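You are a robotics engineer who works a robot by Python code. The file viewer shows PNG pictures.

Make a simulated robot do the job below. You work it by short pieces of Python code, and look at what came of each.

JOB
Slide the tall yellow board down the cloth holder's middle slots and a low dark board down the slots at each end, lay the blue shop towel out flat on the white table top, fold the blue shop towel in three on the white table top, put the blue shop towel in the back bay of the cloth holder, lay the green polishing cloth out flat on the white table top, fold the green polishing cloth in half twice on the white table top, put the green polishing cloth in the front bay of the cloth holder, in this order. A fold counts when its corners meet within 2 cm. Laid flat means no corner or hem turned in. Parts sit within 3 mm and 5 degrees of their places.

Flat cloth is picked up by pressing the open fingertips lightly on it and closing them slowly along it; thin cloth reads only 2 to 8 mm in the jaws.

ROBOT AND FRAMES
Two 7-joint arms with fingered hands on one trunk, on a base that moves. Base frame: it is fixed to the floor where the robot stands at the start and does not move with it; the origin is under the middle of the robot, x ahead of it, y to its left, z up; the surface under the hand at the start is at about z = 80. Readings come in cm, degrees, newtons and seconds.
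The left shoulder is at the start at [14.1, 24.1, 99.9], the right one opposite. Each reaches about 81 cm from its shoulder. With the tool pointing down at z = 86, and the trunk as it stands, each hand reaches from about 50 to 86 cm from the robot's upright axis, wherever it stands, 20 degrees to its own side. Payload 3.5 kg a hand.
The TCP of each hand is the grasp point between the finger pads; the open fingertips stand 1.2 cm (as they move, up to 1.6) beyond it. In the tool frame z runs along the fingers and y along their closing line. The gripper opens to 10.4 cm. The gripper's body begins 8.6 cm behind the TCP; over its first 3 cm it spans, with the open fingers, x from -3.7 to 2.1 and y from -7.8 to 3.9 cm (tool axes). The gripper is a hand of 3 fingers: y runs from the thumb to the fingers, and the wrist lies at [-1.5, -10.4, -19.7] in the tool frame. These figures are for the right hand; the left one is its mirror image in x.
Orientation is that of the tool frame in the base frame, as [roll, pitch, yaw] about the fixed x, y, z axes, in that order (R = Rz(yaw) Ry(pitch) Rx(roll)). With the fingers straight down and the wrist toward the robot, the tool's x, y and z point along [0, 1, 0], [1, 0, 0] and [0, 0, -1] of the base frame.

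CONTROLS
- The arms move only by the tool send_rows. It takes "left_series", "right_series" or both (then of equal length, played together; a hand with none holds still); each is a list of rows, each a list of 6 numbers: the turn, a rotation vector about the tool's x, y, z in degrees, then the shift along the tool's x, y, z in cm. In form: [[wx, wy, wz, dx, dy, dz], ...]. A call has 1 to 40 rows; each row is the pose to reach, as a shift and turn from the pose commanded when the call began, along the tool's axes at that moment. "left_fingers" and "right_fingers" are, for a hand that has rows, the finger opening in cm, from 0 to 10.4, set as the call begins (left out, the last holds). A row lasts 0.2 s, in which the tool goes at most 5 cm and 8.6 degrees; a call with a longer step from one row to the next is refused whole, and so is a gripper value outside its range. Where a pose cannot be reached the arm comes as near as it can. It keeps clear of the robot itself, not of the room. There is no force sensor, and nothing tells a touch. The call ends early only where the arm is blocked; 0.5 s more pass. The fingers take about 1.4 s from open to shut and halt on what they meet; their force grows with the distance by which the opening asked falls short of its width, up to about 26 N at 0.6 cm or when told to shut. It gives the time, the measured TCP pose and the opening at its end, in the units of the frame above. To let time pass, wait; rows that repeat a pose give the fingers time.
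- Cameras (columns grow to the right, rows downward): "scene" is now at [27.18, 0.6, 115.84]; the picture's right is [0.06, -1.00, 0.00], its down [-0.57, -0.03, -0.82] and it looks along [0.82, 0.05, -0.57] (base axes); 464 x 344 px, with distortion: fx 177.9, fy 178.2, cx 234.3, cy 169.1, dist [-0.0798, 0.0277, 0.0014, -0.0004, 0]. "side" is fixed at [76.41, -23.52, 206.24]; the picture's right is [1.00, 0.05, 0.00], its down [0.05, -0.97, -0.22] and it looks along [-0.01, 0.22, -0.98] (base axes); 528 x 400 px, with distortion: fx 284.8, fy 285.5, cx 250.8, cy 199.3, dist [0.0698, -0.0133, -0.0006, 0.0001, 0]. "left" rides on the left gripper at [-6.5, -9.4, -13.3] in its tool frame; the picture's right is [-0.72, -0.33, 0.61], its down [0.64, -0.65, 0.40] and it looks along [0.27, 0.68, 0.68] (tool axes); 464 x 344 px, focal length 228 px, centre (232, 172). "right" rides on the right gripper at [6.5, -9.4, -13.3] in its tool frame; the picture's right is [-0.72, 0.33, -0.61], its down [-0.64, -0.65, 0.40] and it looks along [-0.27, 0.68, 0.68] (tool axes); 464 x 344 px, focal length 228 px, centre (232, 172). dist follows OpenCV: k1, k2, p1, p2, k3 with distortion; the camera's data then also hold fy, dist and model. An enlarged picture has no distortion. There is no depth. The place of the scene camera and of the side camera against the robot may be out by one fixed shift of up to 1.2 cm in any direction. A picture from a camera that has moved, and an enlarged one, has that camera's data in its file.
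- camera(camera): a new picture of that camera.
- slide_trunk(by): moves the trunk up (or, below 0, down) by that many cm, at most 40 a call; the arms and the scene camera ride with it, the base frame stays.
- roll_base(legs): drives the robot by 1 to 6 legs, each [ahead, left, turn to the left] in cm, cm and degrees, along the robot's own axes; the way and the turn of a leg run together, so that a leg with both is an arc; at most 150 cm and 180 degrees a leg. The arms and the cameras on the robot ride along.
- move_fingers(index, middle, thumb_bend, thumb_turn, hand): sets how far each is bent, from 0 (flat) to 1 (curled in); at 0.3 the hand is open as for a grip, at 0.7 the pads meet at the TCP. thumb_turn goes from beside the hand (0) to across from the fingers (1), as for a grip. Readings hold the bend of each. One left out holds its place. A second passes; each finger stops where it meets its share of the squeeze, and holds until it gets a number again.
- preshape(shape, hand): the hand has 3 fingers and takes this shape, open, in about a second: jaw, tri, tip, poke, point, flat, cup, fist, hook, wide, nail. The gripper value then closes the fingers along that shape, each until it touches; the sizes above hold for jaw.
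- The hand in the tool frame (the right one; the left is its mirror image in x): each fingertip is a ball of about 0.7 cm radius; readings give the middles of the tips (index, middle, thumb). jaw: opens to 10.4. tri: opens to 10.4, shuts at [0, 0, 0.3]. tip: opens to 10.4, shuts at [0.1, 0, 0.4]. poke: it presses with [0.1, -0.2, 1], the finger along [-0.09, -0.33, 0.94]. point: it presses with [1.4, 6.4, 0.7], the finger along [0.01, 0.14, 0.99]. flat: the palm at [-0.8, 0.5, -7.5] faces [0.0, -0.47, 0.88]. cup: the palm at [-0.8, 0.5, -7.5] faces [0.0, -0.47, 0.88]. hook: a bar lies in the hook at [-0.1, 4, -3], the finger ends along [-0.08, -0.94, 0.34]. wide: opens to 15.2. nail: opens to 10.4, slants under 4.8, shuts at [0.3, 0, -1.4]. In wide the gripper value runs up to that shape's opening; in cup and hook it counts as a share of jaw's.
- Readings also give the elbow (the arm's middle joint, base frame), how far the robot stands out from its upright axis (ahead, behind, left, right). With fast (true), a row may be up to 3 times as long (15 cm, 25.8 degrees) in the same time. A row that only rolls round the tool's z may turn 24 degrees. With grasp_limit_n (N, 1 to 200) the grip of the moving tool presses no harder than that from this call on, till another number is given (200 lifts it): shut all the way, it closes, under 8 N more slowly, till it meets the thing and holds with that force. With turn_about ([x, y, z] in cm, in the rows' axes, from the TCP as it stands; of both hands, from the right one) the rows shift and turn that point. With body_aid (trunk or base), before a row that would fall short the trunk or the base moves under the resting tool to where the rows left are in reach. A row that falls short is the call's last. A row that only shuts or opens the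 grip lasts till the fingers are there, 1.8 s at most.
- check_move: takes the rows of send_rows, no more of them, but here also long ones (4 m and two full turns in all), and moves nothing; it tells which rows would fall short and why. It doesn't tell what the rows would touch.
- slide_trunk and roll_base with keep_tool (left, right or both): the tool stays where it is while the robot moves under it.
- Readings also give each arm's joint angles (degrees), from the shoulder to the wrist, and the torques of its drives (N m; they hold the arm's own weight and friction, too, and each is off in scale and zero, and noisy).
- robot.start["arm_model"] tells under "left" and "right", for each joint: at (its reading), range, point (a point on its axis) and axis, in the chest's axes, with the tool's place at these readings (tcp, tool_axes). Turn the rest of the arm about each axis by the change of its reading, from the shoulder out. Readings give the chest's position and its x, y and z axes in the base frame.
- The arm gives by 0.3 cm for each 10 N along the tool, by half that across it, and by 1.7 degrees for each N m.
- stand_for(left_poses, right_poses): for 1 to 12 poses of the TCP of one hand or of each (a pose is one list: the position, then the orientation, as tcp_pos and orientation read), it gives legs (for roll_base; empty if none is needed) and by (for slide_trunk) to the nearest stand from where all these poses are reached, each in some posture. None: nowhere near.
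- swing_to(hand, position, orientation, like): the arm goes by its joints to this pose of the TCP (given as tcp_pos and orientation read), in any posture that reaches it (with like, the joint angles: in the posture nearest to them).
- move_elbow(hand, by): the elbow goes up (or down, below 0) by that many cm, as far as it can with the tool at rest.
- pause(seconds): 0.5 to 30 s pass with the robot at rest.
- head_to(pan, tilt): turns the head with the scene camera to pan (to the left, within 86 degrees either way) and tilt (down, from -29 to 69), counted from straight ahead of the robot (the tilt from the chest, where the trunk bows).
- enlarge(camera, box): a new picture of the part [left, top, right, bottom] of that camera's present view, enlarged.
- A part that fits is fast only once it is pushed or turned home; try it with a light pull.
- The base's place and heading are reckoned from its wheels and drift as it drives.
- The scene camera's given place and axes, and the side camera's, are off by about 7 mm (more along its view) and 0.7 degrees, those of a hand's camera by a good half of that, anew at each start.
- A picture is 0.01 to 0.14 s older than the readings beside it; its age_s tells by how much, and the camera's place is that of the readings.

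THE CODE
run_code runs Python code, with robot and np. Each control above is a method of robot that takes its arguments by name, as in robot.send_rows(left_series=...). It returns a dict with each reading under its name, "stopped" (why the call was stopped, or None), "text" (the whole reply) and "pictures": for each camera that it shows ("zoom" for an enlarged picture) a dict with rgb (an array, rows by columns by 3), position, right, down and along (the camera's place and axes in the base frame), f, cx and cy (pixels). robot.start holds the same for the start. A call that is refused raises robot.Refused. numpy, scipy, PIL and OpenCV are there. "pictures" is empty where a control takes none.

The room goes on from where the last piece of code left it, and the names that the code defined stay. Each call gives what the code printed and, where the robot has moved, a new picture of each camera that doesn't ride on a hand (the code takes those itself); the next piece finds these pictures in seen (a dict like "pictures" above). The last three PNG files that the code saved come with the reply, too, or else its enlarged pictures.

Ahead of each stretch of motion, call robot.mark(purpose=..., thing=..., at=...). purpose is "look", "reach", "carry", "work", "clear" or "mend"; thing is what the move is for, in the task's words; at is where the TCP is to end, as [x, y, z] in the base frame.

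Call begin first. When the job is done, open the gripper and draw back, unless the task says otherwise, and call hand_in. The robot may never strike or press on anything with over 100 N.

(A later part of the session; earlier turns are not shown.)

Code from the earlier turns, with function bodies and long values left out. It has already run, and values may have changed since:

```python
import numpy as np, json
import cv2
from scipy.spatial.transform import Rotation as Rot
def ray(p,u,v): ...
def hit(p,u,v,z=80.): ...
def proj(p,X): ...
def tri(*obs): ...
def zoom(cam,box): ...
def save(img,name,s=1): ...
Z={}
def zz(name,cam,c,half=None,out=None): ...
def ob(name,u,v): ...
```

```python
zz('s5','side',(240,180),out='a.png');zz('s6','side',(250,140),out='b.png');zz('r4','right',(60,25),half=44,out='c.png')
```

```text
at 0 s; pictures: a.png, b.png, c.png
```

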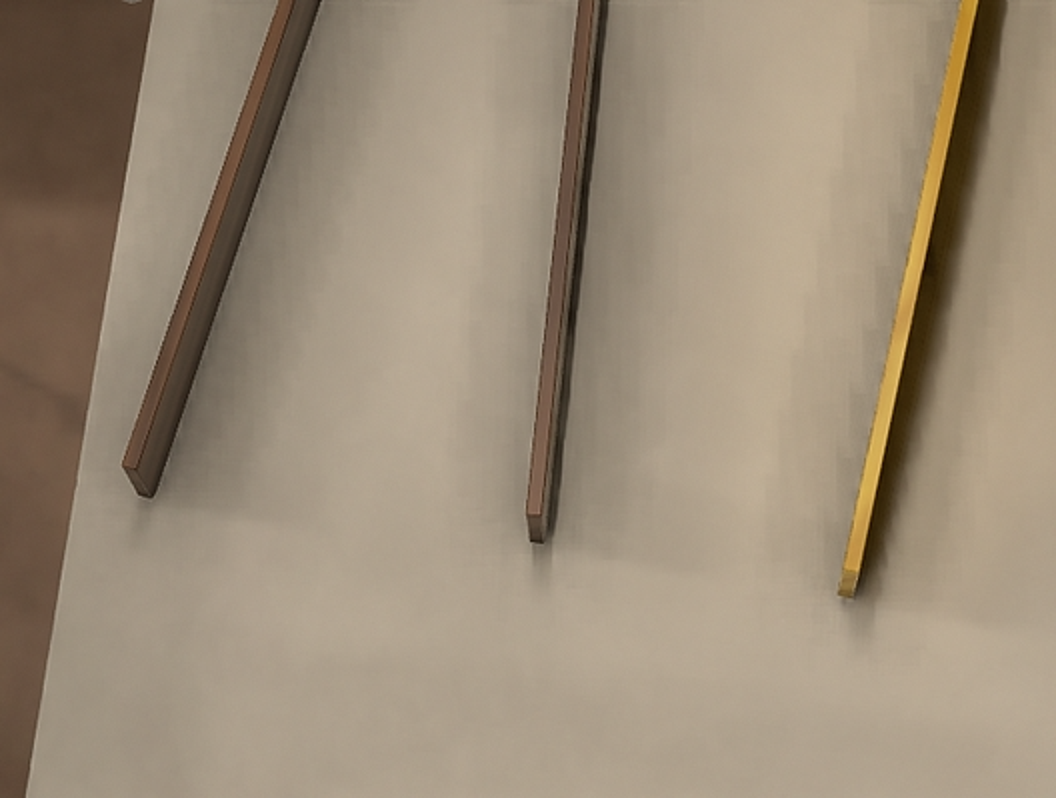

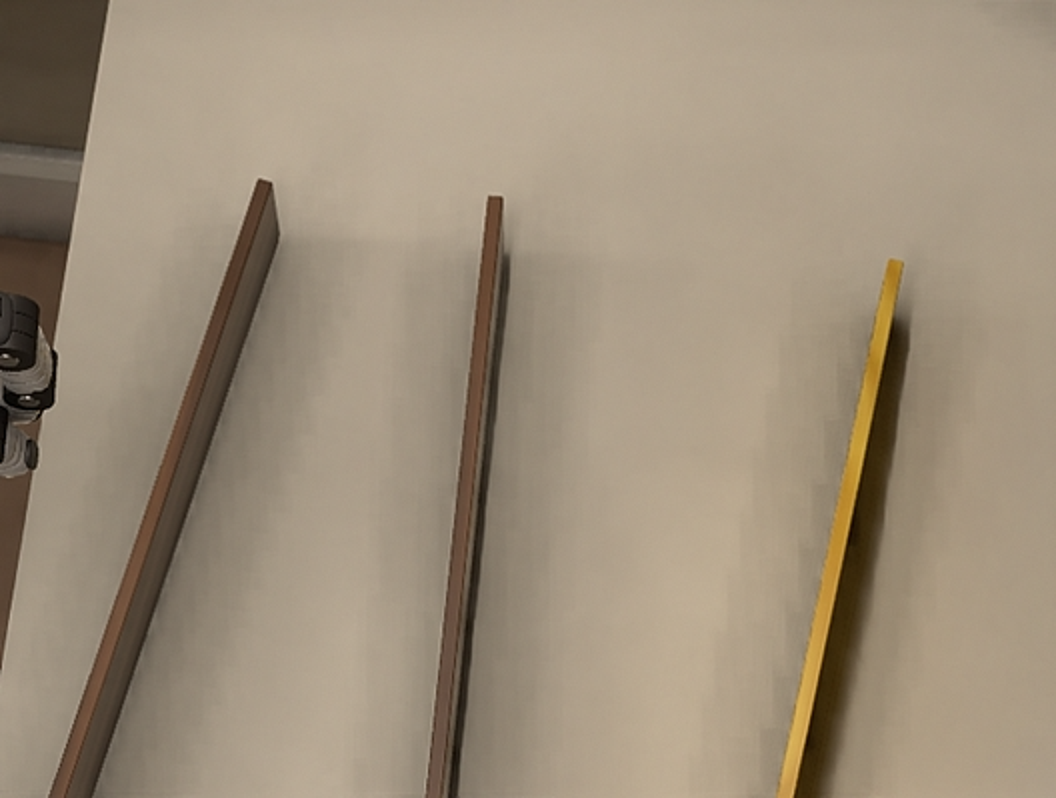

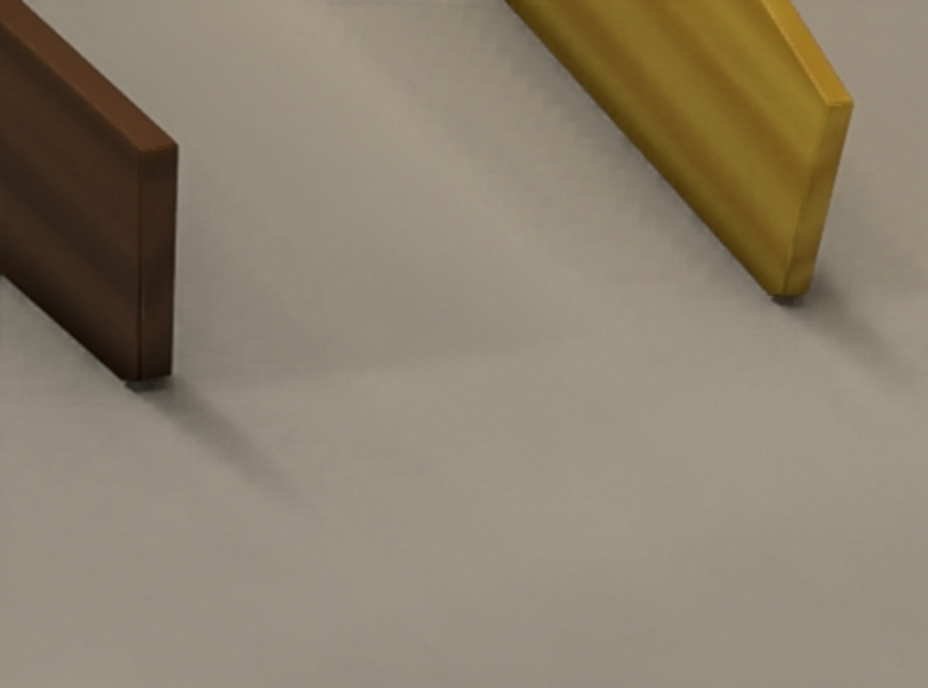

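```python
from scipy.optimize import least_squares
for p in Z.values(): p['stand']=0
OBS=[]
def add(pt,*l):
    for name,u,v in l: OBS.append((pt,name,(u+.5)/2-.5,(v+.5)/2-.5))
add('LF',('s1',220,202.5),('c1',507.5,373.3),('r1',449.8,276.3))
add('LM',('s1',860.5,280.5),('s2',189.5,280.5),('c2',263,432),('r2',277.8,497.3),('l1',827,372))
add('LB',('s2',837,359),('c2',146,190),('r2',739,62),('l1',103,117))
add('RF',('s3',151,471),('r3',632,457))
add('RM',('s3',838,559.5),('s4',94.5,500.7),('c3',745,513))
add('RB',('s4',788.8,589.5),('c3',278,184))
add('YR',('l2',457.5,208),('c4',681,243),('s5',852.5,570),('r4',841,104))
add('YL',('c5',367,236),('s6',896.5,260))
add('D2R',('l2',714,581),('c4',578,470),('s5',534.5,514),('r4',158,148))
add('D2L',('c5',76,454),('c6',187,88),('s6',495.5,196))
add('D1R',('c6',837,408),('s5',130.5,466))
add('D1L',('c6',37,218),('s6',265,180))
add('K1',('c4',655,193),('l2',242,118)); add('K2',('c4',712,196),('l2',300,70))
add('HB',('c1',426,623),('r1',202,496))
CAMS=['scene','side','left','right']
CE={c:np.zeros(6) for c in CAMS}; DR={0:np.zeros(3)}; PT={}
def corr(p,ce=None,dr=None):
    ce=CE[p['cam']] if ce is None else ce
    R=np.stack([p['right'],p['down'],p['along']],1)
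    U,_,Vt=np.linalg.svd(R);R=U@Vt
    pos=p['position']+R@ce[:3]; R=R@Rot.from_rotvec(np.radians(ce[3:])).as_matrix()
    if p['cam']!='side':
        d=DR.get(p['stand'],DR[max(DR)]) if dr is None else dr
        Rz=Rot.from_euler('z',d[2],degrees=True).as_matrix(); c0=np.array([60,0,0])
        pos=Rz@(pos-c0)+c0+[d[0],d[1],0]; R=Rz@R
    q=dict(p); q.update(position=pos,right=R[:,0],down=R[:,1],along=R[:,2]); return q
GROUPS=[['LF','LM','LB','RF','RM','RB'],['D2R','D2L','D1R','D1L'],['YR','YL'],['K1','K2','HB']]
def BA(verbose=True):
    names=sorted({o[0] for o in OBS}); stands=sorted({Z[o[1]]['stand'] for o in OBS if Z[o[1]]['cam']!='side'}-{0})
    for n in names:
        if n not in PT: PT[n]=tri(*[(corr(Z[o[1]]),o[2],o[3]) for o in OBS if o[0]==n])[0]
    x0=np.concatenate([CE[c] for c in CAMS]+[PT[n] for n in names]+[DR.get(s,DR[max(DR)]) for s in stands])
    def un(x):
        ce={c:x[6*i:6*i+6] for i,c in enumerate(CAMS)}; pt={n:x[24+3*i:27+3*i] for i,n in enumerate(names)}
        k=24+3*len(names); dr={s:x[k+3*i:k+3*i+3] for i,s in enumerate(stands)}; dr[0]=np.zeros(3); return ce,pt,dr
    def res(x,det=False):
        ce,pt,dr=un(x); r=[]; cc={}
        for n,z,u,v in OBS:
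            if z not in cc: cc[z]=corr(Z[z],ce[Z[z]['cam']],dr.get(Z[z]['stand'],np.zeros(3)))
            r+=list((proj(cc[z],pt[n])[0]-[u,v])/(1.0 if Z[z]['cam'] in('side','scene') else 1.5))
        if det: return np.array(r).reshape(-1,2)
        for c in CAMS:
            s=[.7,.7,.9,.5,.5,.5] if c in('scene','side') else [.25,.25,.35,.3,.3,.3]
            r+=list(ce[c]/s)
        for g in GROUPS:
            z=np.array([pt[n][2] for n in g if n in pt]); r+=list((z-z.mean())/.03)
        r+=list((pt['LF']+pt['LB']-2*pt['LM'])/.02)+list((pt['RF']+pt['RB']-2*pt['RM'])/.02)+list((pt['LF']-pt['LB']-pt['RF']+pt['RB'])/.02)
        r.append((pt['LF']-pt['LB'])@(pt['LM']-pt['RM'])/44/.02)
        r.append((pt['K1'][2]-80)/.5)
        for s in stands: r+=list(dr[s]/[2,2,2])
        return np.array(r)
    s=least_squares(res,x0); ce,pt,dr=un(s.x); CE.update(ce);PT.update(pt);DR.update(dr)
    if verbose:
        d=res(s.x,True); print('rms',np.sqrt((d**2).mean()),[(o[0],o[1],e.round(1)) for o,e in zip(OBS,d) if np.abs(e).max()>1.8])
        C=np.linalg.inv(s.jac.T@s.jac); sd=np.sqrt(np.diag(C))
        for c in CAMS: print(c,CE[c])
        for i,n in enumerate(names): print(n,PT[n],sd[24+3*i:27+3*i])
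        print(DR)
BA()
for a_,b_ in [('YL','YR'),('D2L','D2R'),('D1L','D1R'),('LF','RF'),('LM','RM'),('LB','RB')]:
    d=PT[a_]-PT[b_]; print(a_,(PT[a_]+PT[b_])/2,np.linalg.norm(d),np.degrees(np.arctan2(d[1],d[0])))
```

```text
rms 0.22449506649656392 []
scene [-0.12  0.43  2.15 -0.18 -0.19 -0.26]
side [0.6  0.4  0.22 0.02 0.32 0.09]
left [ 0.04  0.05 -0.26  0.25 -0.   -0.05]
right [ 0.04 -0.07 -0.29 -0.07  0.04 -0.16]
D1L [63.96 39.57 84.37] [0.31 0.38 0.31]
D1R [56.58  8.58 84.37] [0.25 0.23 0.31]
D2L [72.88 39.37 84.37] [0.34 0.38 0.31]
D2R [71.56  7.49 84.36] [0.3  0.23 0.31]
HB [ 54.85 -20.28  79.88] [0.24 0.22 0.33]
K1 [95.04  7.94 79.89] [0.47 0.27 0.33]
K2 [94.93  5.95 79.88] [0.46 0.27 0.33]
LB [101.   -23.78  85.32] [0.45 0.28 0.3 ]
LF [ 56.57 -20.74  85.32] [0.24 0.22 0.3 ]
LM [ 78.78 -22.26  85.32] [0.33 0.24 0.3 ]
RB [ 98.75 -56.64  85.32] [0.46 0.42 0.3 ]
RF [ 54.31 -53.59  85.32] [0.27 0.37 0.3 ]
RM [ 76.53 -55.12  85.32] [0.34 0.39 0.3 ]
YL [88.44 37.49 84.34] [0.41 0.39 0.31]
YR [83.34  5.97 84.35] [0.36 0.24 0.31]
{0: array([0., 0., 0.])}
YL [85.89 21.73 84.34] 31.935326723681424 80.81061987900672
D2L [72.22 23.43 84.37] 31.900152070149414 87.63644905011378
D1L [60.27 24.07 84.37] 31.858616201241297 76.61542890927326
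LF [ 55.44 -37.17  85.32] 32.93134442051683 86.08117983306533
LM [ 77.66 -38.69  85.32] 32.93245660504576 86.08188974064495
LB [ 99.88 -40.21  85.32] 32.93325358408336 86.08115717280515
at 0 s; pictures: none, as the robot has not moved
```

```python
Yp=[85.9,21.7,86.2,180,0,80.8]; D2p=[72.2,23.4,83.3,180,0,87.6]; D1p=[60.3,24.1,83.3,180,0,76.6]
Ms=[77.7,-38.7,87,180,0,86.1];Fs=[55.4,-37.2,84,180,0,86.1];Bs=[99.9,-40.2,84,180,0,86.1]
def up(p,h): q=list(p);q[2]+=h;return q
for hand in('left','right'):
  for nm,ps in dict(Yp=[Yp,up(Yp,10)],Ms=[Ms,up(Ms,8)],Bs=[Bs,up(Bs,10)],Fs=[Fs,up(Fs,8)],Y=[Yp,Ms],D2B=[D2p,Bs],D2F=[D2p,Fs],D1F=[D1p,Fs],D1B=[D1p,Bs],picks=[Yp,D1p,D2p],places=[Ms,Fs,Bs]).items():
    try:
        r=robot.stand_for(**{hand+'_poses':ps}); print(hand,nm,r['text'][:200])
    except Exception as e: print(hand,nm,e)
```

```text
left Yp legs: [[22.5, 0.0, 0.0]]
by: 0.0
left Ms legs: [[22.5, -30.0, 0.0]]
by: 0.0
left Bs legs: [[30.0, -30.0, 0.0], [0.0, 0.0, -30.0]]
by: 10.0
left Fs legs: [[7.5, -22.5, 0.0]]
by: 0.0
left Y legs: [[15.0, -15.0, 0.0], [0.0, 0.0, -30.0]]
by: 0.0
left D2B legs: [[30.0, -30.0, 0.0], [0.0, 0.0, -30.0]]
by: 10.0
left D2F legs: [[7.5, -22.5, 0.0]]
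by: 0.0
left D1F legs: [[7.5, -22.5, 0.0]]
by: 0.0
left D1B legs: [[30.0, -30.0, 0.0], [0.0, 0.0, -30.0]]
by: 10.0
left picks legs: [[15.0, -7.5, 0.0]]
by: -10.0
left places legs: [[30.0, -7.5, 0.0], [0.0, 0.0, -60.0]]
by: 0.0
right Yp legs: [[30.0, 15.0, 0.0]]
by: 0.0
right Ms legs: [[15.0, 0.0, 0.0]]
by: 0.0
right Bs legs: [[37.5, 0.0, 0.0]]
by: 10.0
right Fs legs: []
by: 0.0
right Y legs: [[30.0, 15.0, 0.0]]
by: 0.0
right D2B legs: [[22.5, -7.5, 0.0], [0.0, 0.0, 30.0]]
by: 0.0
right D2F legs: [[15.0, 15.0, 0.0]]
by: 0.0
right D1F legs: [[7.5, 15.0, 0.0]]
by: 0.0
right D1B legs: [[22.5, -7.5, 0.0], [0.0, 0.0, 30.0]]
by: 0.0
right picks legs: [[22.5, 22.5, 0.0]]
by: 0.0
right places legs: [[22.5, -7.5, 0.0], [0.0, 0.0, 30.0]]
by: -10.0
at 0 s; pictures: scene, side
```

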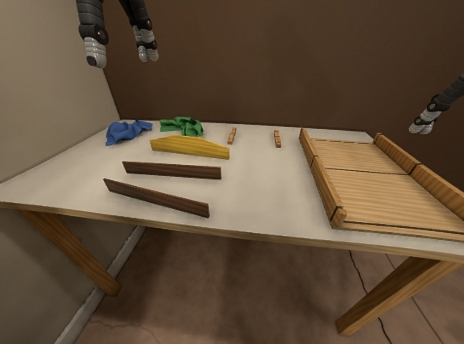

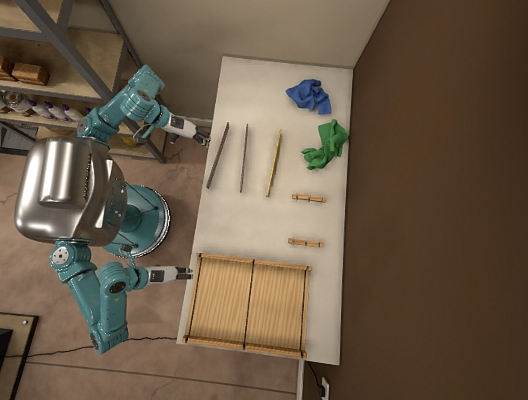

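```python
AM=robot.start['arm_model']
S=dict(robot.start)
def fk(hand,q):
    m=AM[hand]; R=np.eye(3); t=np.zeros(3); pts=[];axs=[]
    for i in range(7):
        a=np.array(m['axis'][i]);a=a/np.linalg.norm(a); p=np.array(m['point'][i])
        pts.append(R@p+t); axs.append(R@a)
        Ri=cv2.Rodrigues(a*np.radians(q[i]-m['at'][i]))[0]
        t=R@(p-Ri@p)+t; R=R@Ri
    return R@np.array(m['tcp'])+t, R@np.array(m['tool_axes']).T, np.array(pts), np.array(axs)
def RPY(o): return Rot.from_euler('xyz',o,degrees=True).as_matrix()
def chest(bx=0,by=0,th=0,cp=(12.5,0.1,100.52),pitch=19.86):
    Rz=RPY([0,0,th]); return Rz@np.array(cp)+[bx,by,0], Rz@RPY([0,pitch,0])
def ik(hand,P,R,ch,q0=None,it=60):
    cp,cR=ch; Pt=cR.T@(np.array(P)-cp); Rt=cR.T@R
    lo,hi=np.array(AM[hand]['range']).T; q=np.array(AM[hand]['at'] if q0 is None else q0,float)
    for k in range(it):
        p,Rc,pts,axs=fk(hand,q); e=np.r_[Pt-p,20*cv2.Rodrigues(Rt@Rc.T)[0].ravel()]
        if np.linalg.norm(e)<.02: break
        J=np.r_[np.cross(axs,p-pts).T,20*axs.T]
        free=np.ones(7,bool)
        for _ in range(3):
            Jf=J*free; dq=np.degrees(Jf.T@np.linalg.solve(Jf@Jf.T+1.0*np.eye(6),e))
            bad=((q<=lo+1e-6)&(dq<0))|((q>=hi-1e-6)&(dq>0))
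            if not bad.any(): break
            free&=~bad
        dq*=min(1,15/max(np.abs(dq).max(),1e-9)); q=np.clip(q+dq,lo,hi)
    return q,np.linalg.norm(e),cR@pts[3]+cp
p,R,pts,axs=fk('left',AM['left']['at']); cp,cR=chest(-.36,-.08)
print(cR@p+cp,(cR@pts.T).T+cp)
print(np.linalg.norm(pts[3]-pts[1]),np.linalg.norm(pts[5]-pts[3]), R.T@(pts[5]-p))
Rd=RPY([180,0,90])
for z in(81,87,97):
  print('z',z)
  for y in range(60,-41,-10):
    print('%4d'%y,''.join(' #' if ik('left',[x,y,z],Rd,chest())[1]<.1 else ' .' for x in range(30,95,4)))
print(list(range(30,95,4)))
zz('body','side',(115,190),half=115,out='a.png')
```

```text
[ 54.55  15.84 113.5 ] [[ 14.02  17.37  99.84]
 [ 14.02  24.07  99.84]
 [ 20.99  28.5  103.55]
 [ 37.63  36.66 114.05]
 [ 41.2   31.47 120.96]
 [ 44.11  17.34 133.24]
 [ 47.42  17.34 128.84]]
30.300240923134588 27.98401150657282 [  1.5  -10.45 -19.73]
z 81
  60  # # # # # # # # # # . . . . . . .
  50  # # # # # # # # # # # # . . . . .
  40  . . . # # # # # # # # # # . . . .
  30  . . . . . # # # # # # # # # . . .
  20  . . . . . # # # # # # # # # . . .
  10  . . . . # # # # # # # # # . . . .
   0  . # # # # # # # # # # # # . . . .
 -10  # # # # # # # # # # # . . . . . .
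 -20  . . . . . . . . . . . . . . . . .
 -30  . . . . . . . . . . . . . . . . .
 -40  . . . . . . . . . . . . . . . . .
z 87
  60  # # # # # # # # # # . . . . . . .
  50  # # # # # # # # # # # # . . . . .
  40  . . . # # # # # # # # # # . . . .
  30  . . . . # # # # # # # # # # . . .
  20  . . . . . # # # # # # # # # . . .
  10  . . . . # # # # # # # # # . . . .
   0  # # # # # # # # # # # # # . . . .
 -10  # # # # # # # # # # # . . . . . .
 -20  . . . . . . . . . . . . . . . . .
 -30  . . . . . . . . . . . . . . . . .
 -40  . . . . . . . . . . . . . . . . .
z 97
  60  # # # # # # # # # # . . . . . . .
  50  # # # # # # # # # # # . . . . . .
  40  # # # # # # # # # # # # # . . . .
  30  . . . # # # # # # # # # # . . . .
  20  . . . # # # # # # # # # # . . . .
  10  . . # # # # # # # # # # # . . . .
   0  # # # # # # # # # # # # . . . . .
 -10  # # # # # # # # # # . . . . . . .
 -20  . . . . . . . . . . . . . . . . .
 -30  . . . . . . . . . . . . . . . . .
 -40  . . . . . . . . . . . . . . . . .
[30, 34, 38, 42, 46, 50, 54, 58, 62, 66, 70, 74, 78, 82, 86, 90, 94]
at 0 s; pictures: a.png
```

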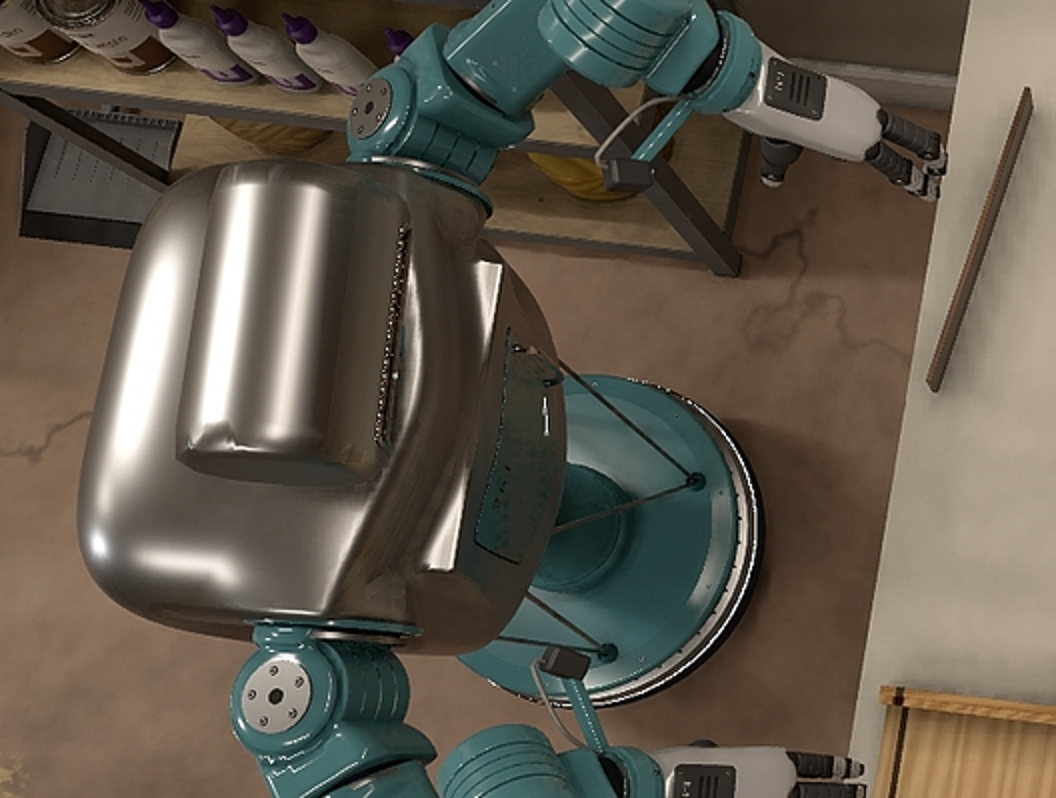

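```python
sp=dict(robot.start['pictures']['side']);sp['cam']='side';sp['stand']=0; spc=corr(sp)
for n,(u,v,z) in dict(tFL=(222.5,56.5,80),tBL=(352.5,69,80),tBR=(339.5,364.5,80),tFR=(177,343,80),shelfFoot=(164.5,162,0),wallfoot=(200,126,0)).items(): print(n,hit(spc,u,v,z))
B=corr(Z['body'])
for z in (70,80,90,100): print(z,hit(B,566/2,420/2,z))
print(hit(B,765/2,540/2,8))
zz('shelf','side',(120,100),half=120,out='a.png')
zz('cl1','side',(310,98),half=44,out='b.png');zz('cl2','side',(325,145),half=44,out='c.png')
```

```text
tFL [58.46 76.93 80.  ]
tBL [123.2   72.94  80.  ]
tBR [114.33 -59.89  80.  ]
tFR [ 49.73 -55.56  80.  ]
shelfFoot [ 9.1  48.15  0.  ]
wallfoot [33.26 79.06 -0.  ]
70 [16.25  6.09 70.  ]
80 [20.72  3.88 80.  ]
90 [25.19  1.68 90.  ]
100 [ 29.66  -0.52 100.  ]
[21.17  2.72  8.  ]
at 0 s; pictures: a.png, b.png, c.png
```

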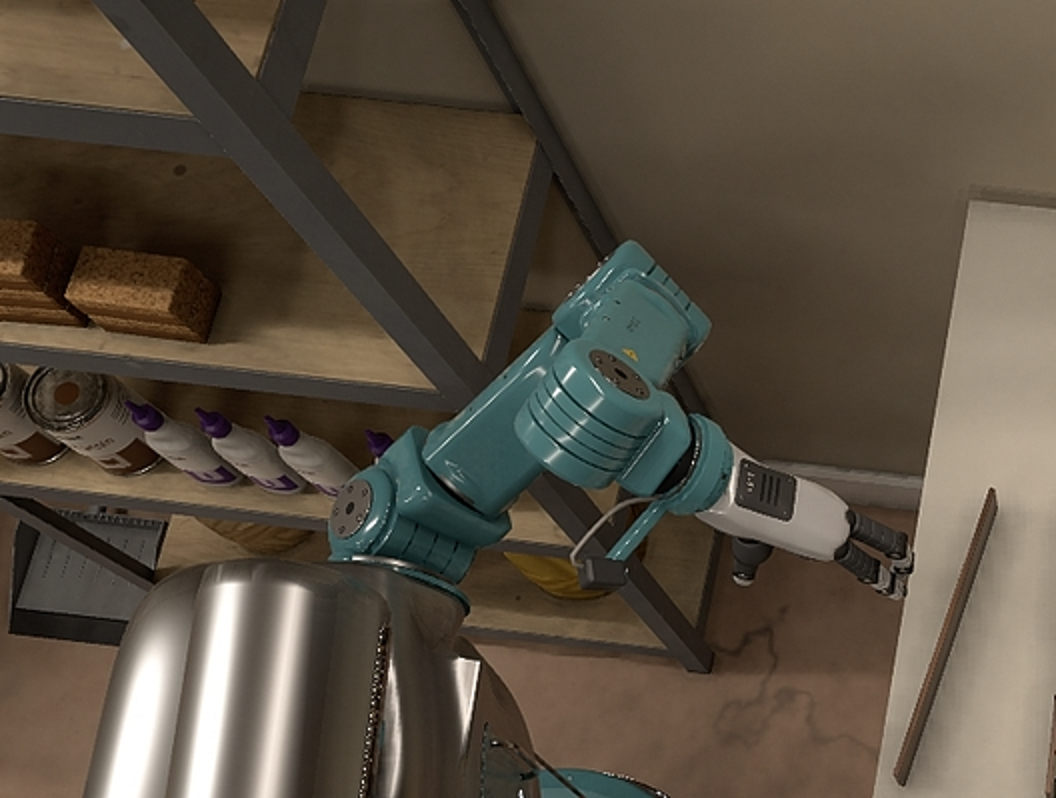

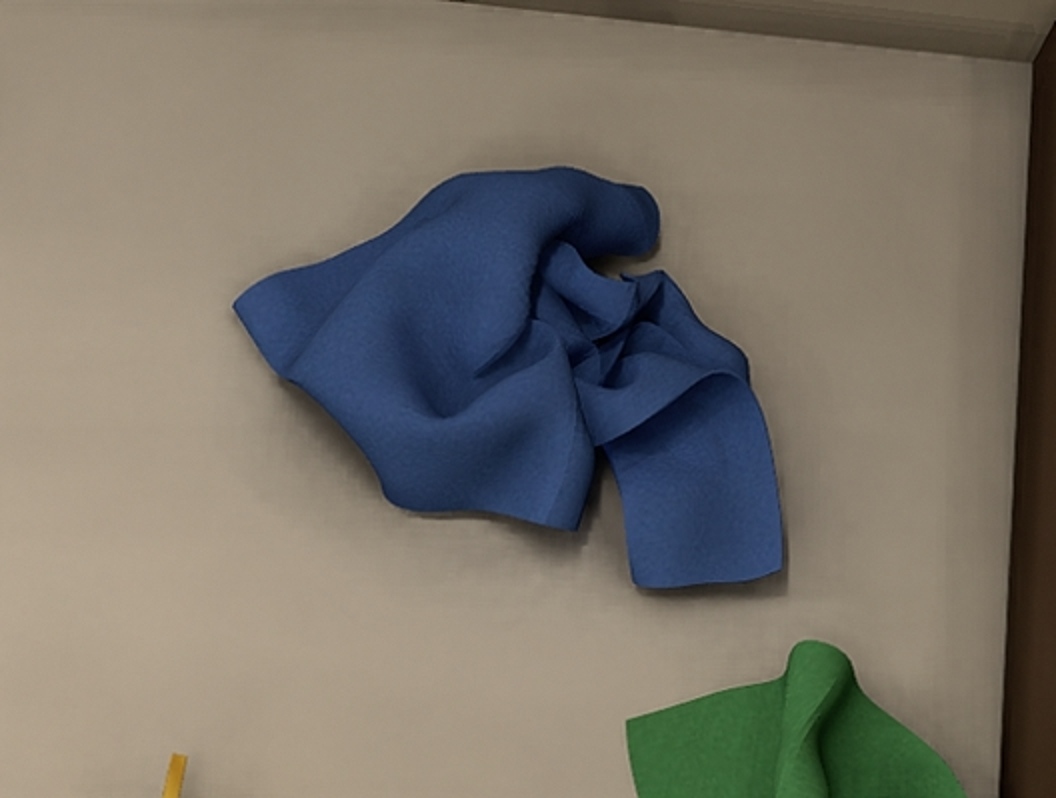

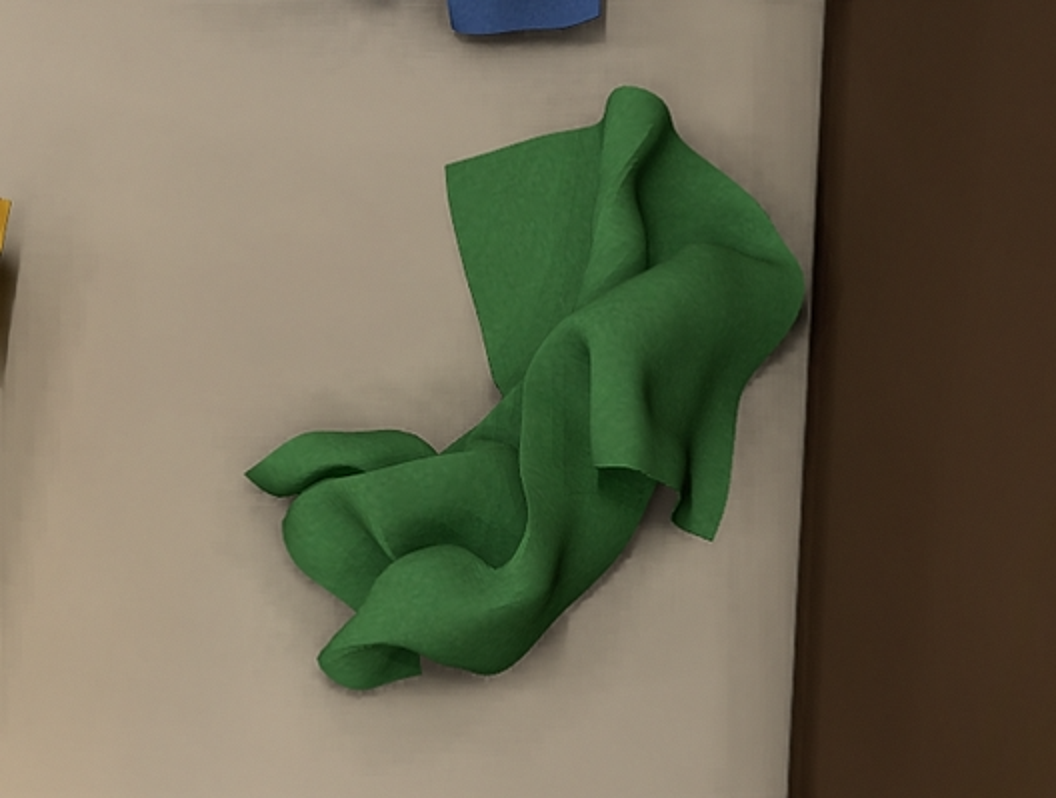

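```python
from scipy.spatial.transform import Slerp
from scipy.interpolate import PchipInterpolator
STAND=0; CMD={}
def upd(r,sync=False):
    for k,v in r.items():
        if k not in('pictures',): S[k]=v
    if sync or r.get('stopped'):
        for h in('left','right'): CMD[h]=(np.array(S[h+'_tcp_pos'],float),RPY(S[h+'_orientation']))
    if r.get('stopped'): print('STOPPED:',r['stopped'])
    return r
upd(robot.start,True)
def drift():
    d=DR.get(STAND,DR[max(DR)]); return RPY([0,0,d[2]]),np.array([d[0],d[1],0]),np.array([60.,0,0])
def w2b(P,R=None):
    Rz,t,c=drift(); Pb=Rz.T@(np.array(P,float)-c-t)+c
    return Pb if R is None else (Pb,Rz.T@R)
def b2w(P,R=None):
    Rz,t,c=drift(); Pw=Rz@(np.array(P,float)-c)+c+t
    return Pw if R is None else (Pw,Rz@R)
def cur(h): return b2w(*CMD[h])
def meas(h): return b2w(S[h+'_tcp_pos'],RPY(S[h+'_orientation']))
def eul(R): return Rot.from_matrix(R).as_euler('xyz',degrees=True)
def D(yaw,lean=0,side=0):
    # fingers down, tool x at yaw; lean>0 points the fingers toward tool +y
    return RPY([180,0,yaw])@RPY([-lean,side,0])
def dense(h,wps):
    P=[CMD[h][0]];R=[CMD[h][1]]
    for w in wps:
        p=w[0]; r=w[1] if len(w)>1 and w[1] is not None else None
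        if r is None: P.append(w2b(p));R.append(R[-1])
        else: a,b=w2b(p,r);P.append(a);R.append(b)
    return np.array(P),Rot.from_matrix(np.array(R))
def plan(paths,v=3.5,w=6.5,ease=True,n=None):
    H={h:dense(h,wps) for h,wps in paths.items()}
    seg=np.max([np.maximum(np.linalg.norm(np.diff(P,axis=0),axis=1)/v,np.degrees((R[:-1].inv()*R[1:]).magnitude())/w) for P,R in H.values()],0)+1e-3
    T=np.r_[0,np.cumsum(seg)]
    N=n or max(1,int(np.ceil(T[-1]*(1.2 if ease else 1))))
    while True:
        u=np.arange(1,N+1)/N
        if ease and N>3:
            uu=np.linspace(0,1,400); sp_=np.clip(np.minimum(uu,1-uu)/.2,0,1)*.75+.25; cs=np.r_[0,np.cumsum((sp_[1:]+sp_[:-1])/2)]; u=np.interp(u,uu,cs/cs[-1])
        out={};ok=True
        for h,(P,R) in H.items():
            pp=PchipInterpolator(T,P)(u*T[-1]); rr=Slerp(T,R)(np.clip(u*T[-1],0,T[-1]))
            ap=np.r_[P[:1],pp]; ar=Rot.concatenate([R[0],rr])
            if np.linalg.norm(np.diff(ap,axis=0),axis=1).max()>4.9 or np.degrees((ar[:-1].inv()*ar[1:]).magnitude()).max()>8.4: ok=False
            out[h]=(pp,rr.as_matrix())
        if ok: return out
        N+=1
def rows_of(h,pp,rr):
    p0,R0=CMD[h]
    return [list(map(float,np.r_[Rot.from_matrix(R0.T@r).as_rotvec(degrees=True),R0.T@(p-p0)])) for p,r in zip(pp,rr)]
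def play(out,fingers=None,hold=0,**kw):
    out={h:(np.r_[pp,np.repeat(pp[-1:],hold,0)],np.r_[rr,np.repeat(rr[-1:],hold,0)]) for h,(pp,rr) in out.items()}
    N=len(next(iter(out.values()))[0])
    for i in range(0,N,40):
        a={h+'_series':rows_of(h,pp[i:i+40],rr[i:i+40]) for h,(pp,rr) in out.items()}
        if fingers and i==0:
            for h,f in fingers.items(): a[h+'_fingers']=float(f)
        r=robot.send_rows(**a,**kw)
        for h,(pp,rr) in out.items(): CMD[h]=(pp[i:i+40][-1].copy(),rr[i:i+40][-1].copy())
        upd(r)
        if r.get('stopped'): print(r['text'][:600]); break
    return r
def go(left=None,right=None,lf=None,rf=None,v=3.5,w=6.5,hold=0,ease=True,n=None,check=False,quiet=False,**kw):
    paths={h:p for h,p in(('left',left),('right',right)) if p is not None}
    out=plan(paths,v,w,ease,n)
    if check:
        a={}
        for h,(pp,rr) in out.items():
            idx=np.unique(np.linspace(0,len(pp)-1,min(40,len(pp))).round().astype(int)); a[h+'_series']=rows_of(h,pp[idx],rr[idx])
        r=robot.check_move(**a); print('check',len(pp),r['text'][:700]); return r
    r=play(out,{h:f for h,f in(('left',lf),('right',rf)) if f is not None},hold,**kw)
    if not quiet: st(*paths)
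    return r
def st(*hs):
    for h in hs or('left','right'):
        p,R=meas(h); pc,Rc=cur(h)
        print(h,'t',S['t'],p,eul(R),'err',p-pc,Rot.from_matrix(R@Rc.T).as_rotvec(degrees=True),'w',S[h+'_gripper_width'],'q',np.round(S[h+'_joint angles']).astype(int),'elb',np.round(S[h+'_elbow']))
def base(x,y,th=0,**kw):
    global STAND
    bx,by,bt=S['robot x, y, heading']; d=RPY([0,0,-bt])@(w2b([x,y,0])-[bx,by,0])
    r=robot.roll_base(legs=[[float(d[0]),float(d[1]),float(th-bt)]],**kw); upd(r,True)
    DR[STAND+1]=DR.get(STAND,DR[max(DR)]).copy(); STAND+=1
    print('base',S['robot x, y, heading'],'chest',S['chest position']); return r
def mark(p,t,at): robot.mark(purpose=p,thing=t,at=[float(a) for a in at])
def zp(name,cam,X,half=None,out=None):
    p=robot.camera(camera=cam)['pictures'][cam]; p['cam']=cam;p['stand']=STAND
    return zz(name,cam,proj(corr(p),X)[0],half,out)
def zz(name,cam,c,half=None,out=None):
    W,H=(528,400) if cam=='side' else (464,344)
    hw=half or W/12; hh=hw*H/W
    u,v=c; l=int(round(min(max(u-hw,0),W-2*hw))); t=int(round(min(max(v-hh,0),H-2*hh)))
    p=zoom(cam,[l,t,min(W,l+int(round(2*hw))),min(H,t+int(round(2*hh)))]); p['cam']=cam;p['stand']=STAND; Z[name]=p
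    if out: save(p,out,2)
    return p
def full(name,cam,out=None):
    p=robot.camera(camera=cam)['pictures'][cam]; p['cam']=cam;p['stand']=STAND;Z[name]=p
    if out: save(p,out,2)
    return p
def H(name,u,v,z=79.9): return hit(corr(Z[name]),(u+.5)/2-.5,(v+.5)/2-.5,z)
def T3(*l): return tri(*[(corr(Z[n]),(u+.5)/2-.5,(v+.5)/2-.5) for n,u,v in l])
def PR(name,X): return (proj(corr(Z[name]),X)+.5)*2-.5
# yellow top height
n_=np.cross(PT['YL']-PT['YR'],[0,0,1])
for u,v in[(612,188),(877,214)]:
    o,d=ray(corr(Z['c5']),u/2,v/2); print(o+d*((PT['YL']-o)@n_)/(d@n_))
mark('reach','tall yellow board',[85.9,21.7,86])
base(17,-10); st()
```

```text
[86.71 26.76 87.35]
[85.09 16.76 87.41]
base [17.43, -9.98, 0.0] chest [29.63, -9.7, 100.54]
left t 1.9 [ 72.     6.17 113.5 ] [180.   0.  90.] err [0. 0. 0.] [0. 0. 0.] w 10.35 q [ 138   29  -60   89   81 -115   56] elb [ 55.  27. 114.]
right t 1.9 [ 68.57 -37.39 104.25] [180.   0.  90.] err [0. 0. 0.] [0. 0. 0.] w 10.33 q [ 115   54  -44  115   81 -115   51] elb [ 50. -57. 104.]
at 2 s; pictures: scene, side
```

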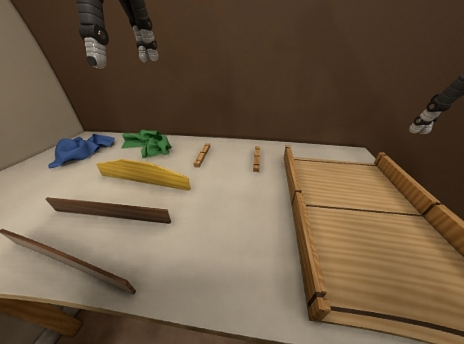

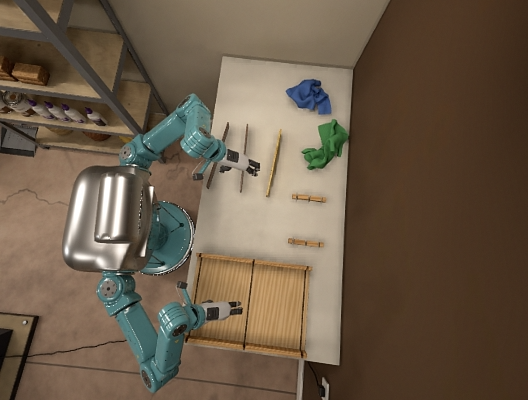

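```python
Yc=(PT['YL']+PT['YR'])/2
mark('reach','tall yellow board',[Yc[0],Yc[1],85.9])
wp=[([83.5,19,100],D(83)),([Yc[0],Yc[1],91],D(80.8))]
r=go(left=wp,check=True)
go(left=wp,lf=4.0)
print(S['left_fingertips'])
zp('c7','scene',PT['LF'],out='a.png');zp('c8','scene',(PT['LM']+PT['LB'])/2,half=44,out='b.png');zp('c9','scene',[86,20,86],half=55,out='c.png')
```

```text
check 11 every row is in reach
left fingertips at the last pose, as now bent (base frame): [[91.5, 20.3, 90.8], [91.8, 22.0, 90.7], [80.0, 22.8, 90.9]]
left t 4.4 [85.9  21.83 91.11] [-179.8   -0.1   81.1] err [0.01 0.1  0.11] [0.13 0.18 0.3 ] w 3.94 q [114  52 -76  84  76 -74  23] elb [ 52.  37. 102.]
[[-0.6, 2.72, 0.47], [1.1, 2.68, 0.47], [-0.03, -2.74, 0.34]]
at 4 s; pictures: scene, side, a.png, b.png, c.png
```

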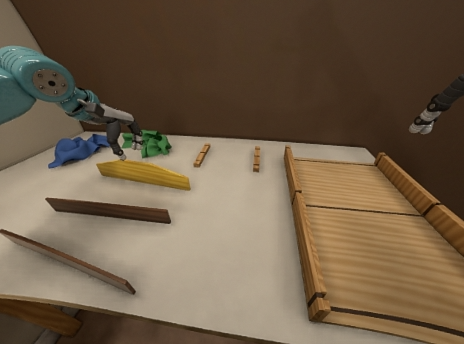

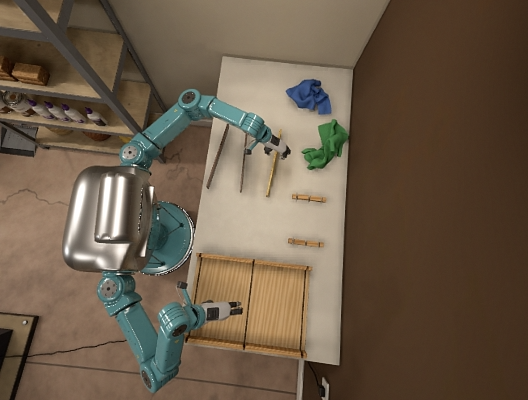

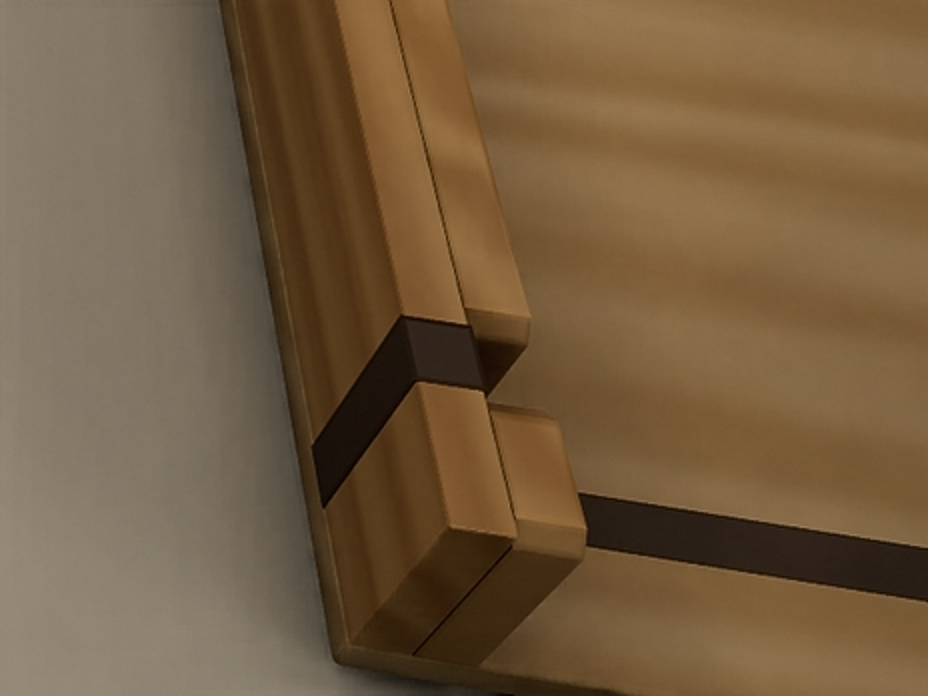

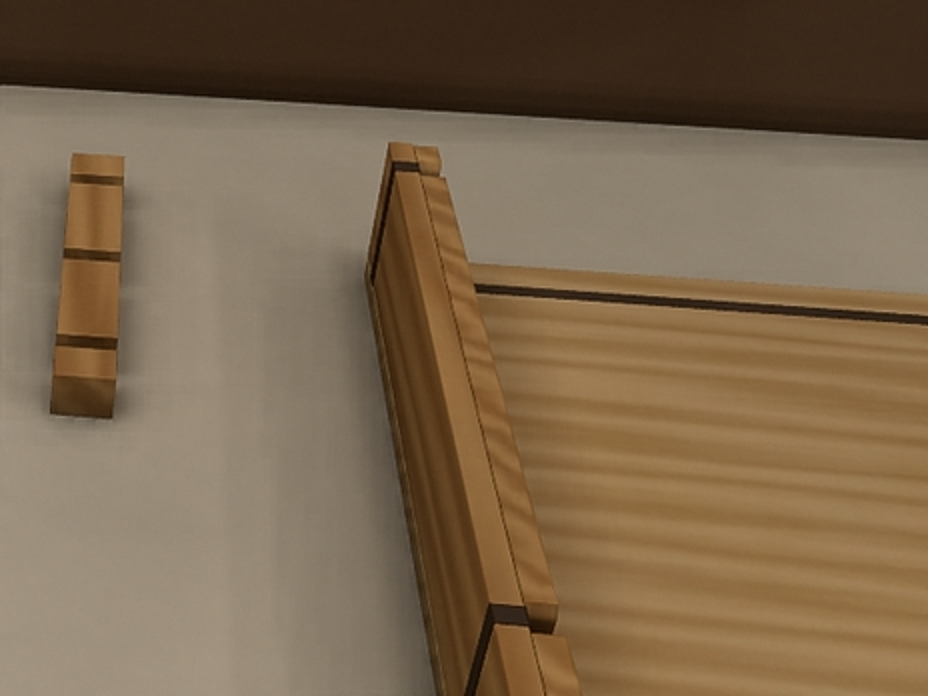

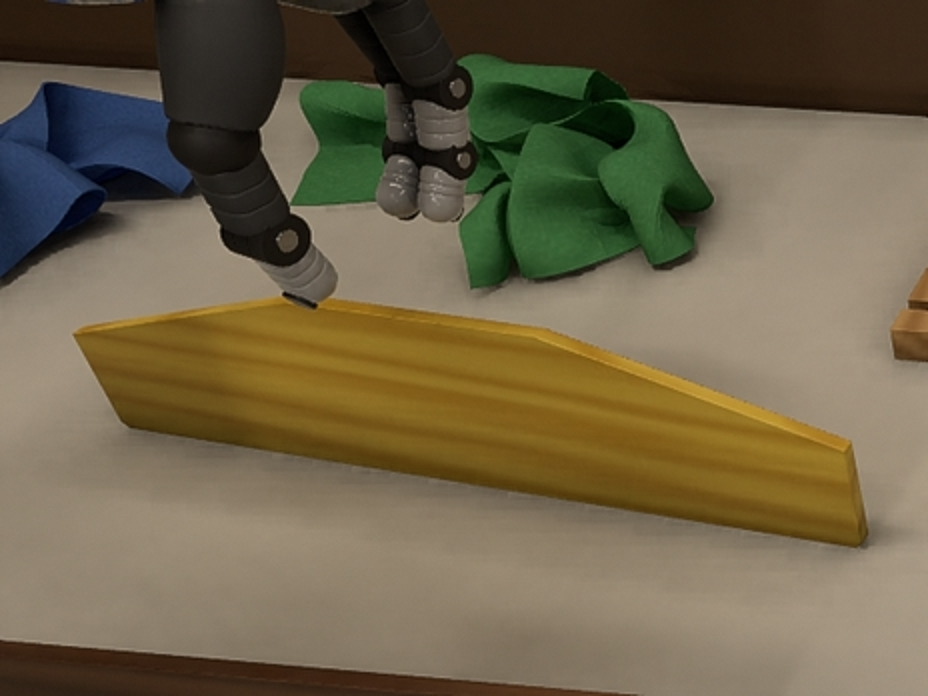

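```python
full('l3','left',out='a.png');zp('l4','left',PT['YR'],out='b.png');zp('l5','left',PT['YL'],out='c.png')
for n,ks in dict(c7=['LF','HB'],c8=['LM','LB'],c9=['YL','YR'],l4=['YR'],l5=['YL']).items():
    print(n,[(k,PR(n,PT[k])[0]) for k in ks])
```

```text
c7 [('LF', array([463.97, 349.84])), ('HB', array([353.82, 656.05]))]
c8 [('LM', array([519.47, 615.48])), ('LB', array([412.1 , 166.91]))]
c9 [('YL', array([ 83.26, 331.33])), ('YR', array([855.32, 447.15]))]
l4 [('YR', array([651.91, 349.  ]))]
l5 [('YL', array([471.66, 352.08]))]
at 4 s; pictures: a.png, b.png, c.png
```

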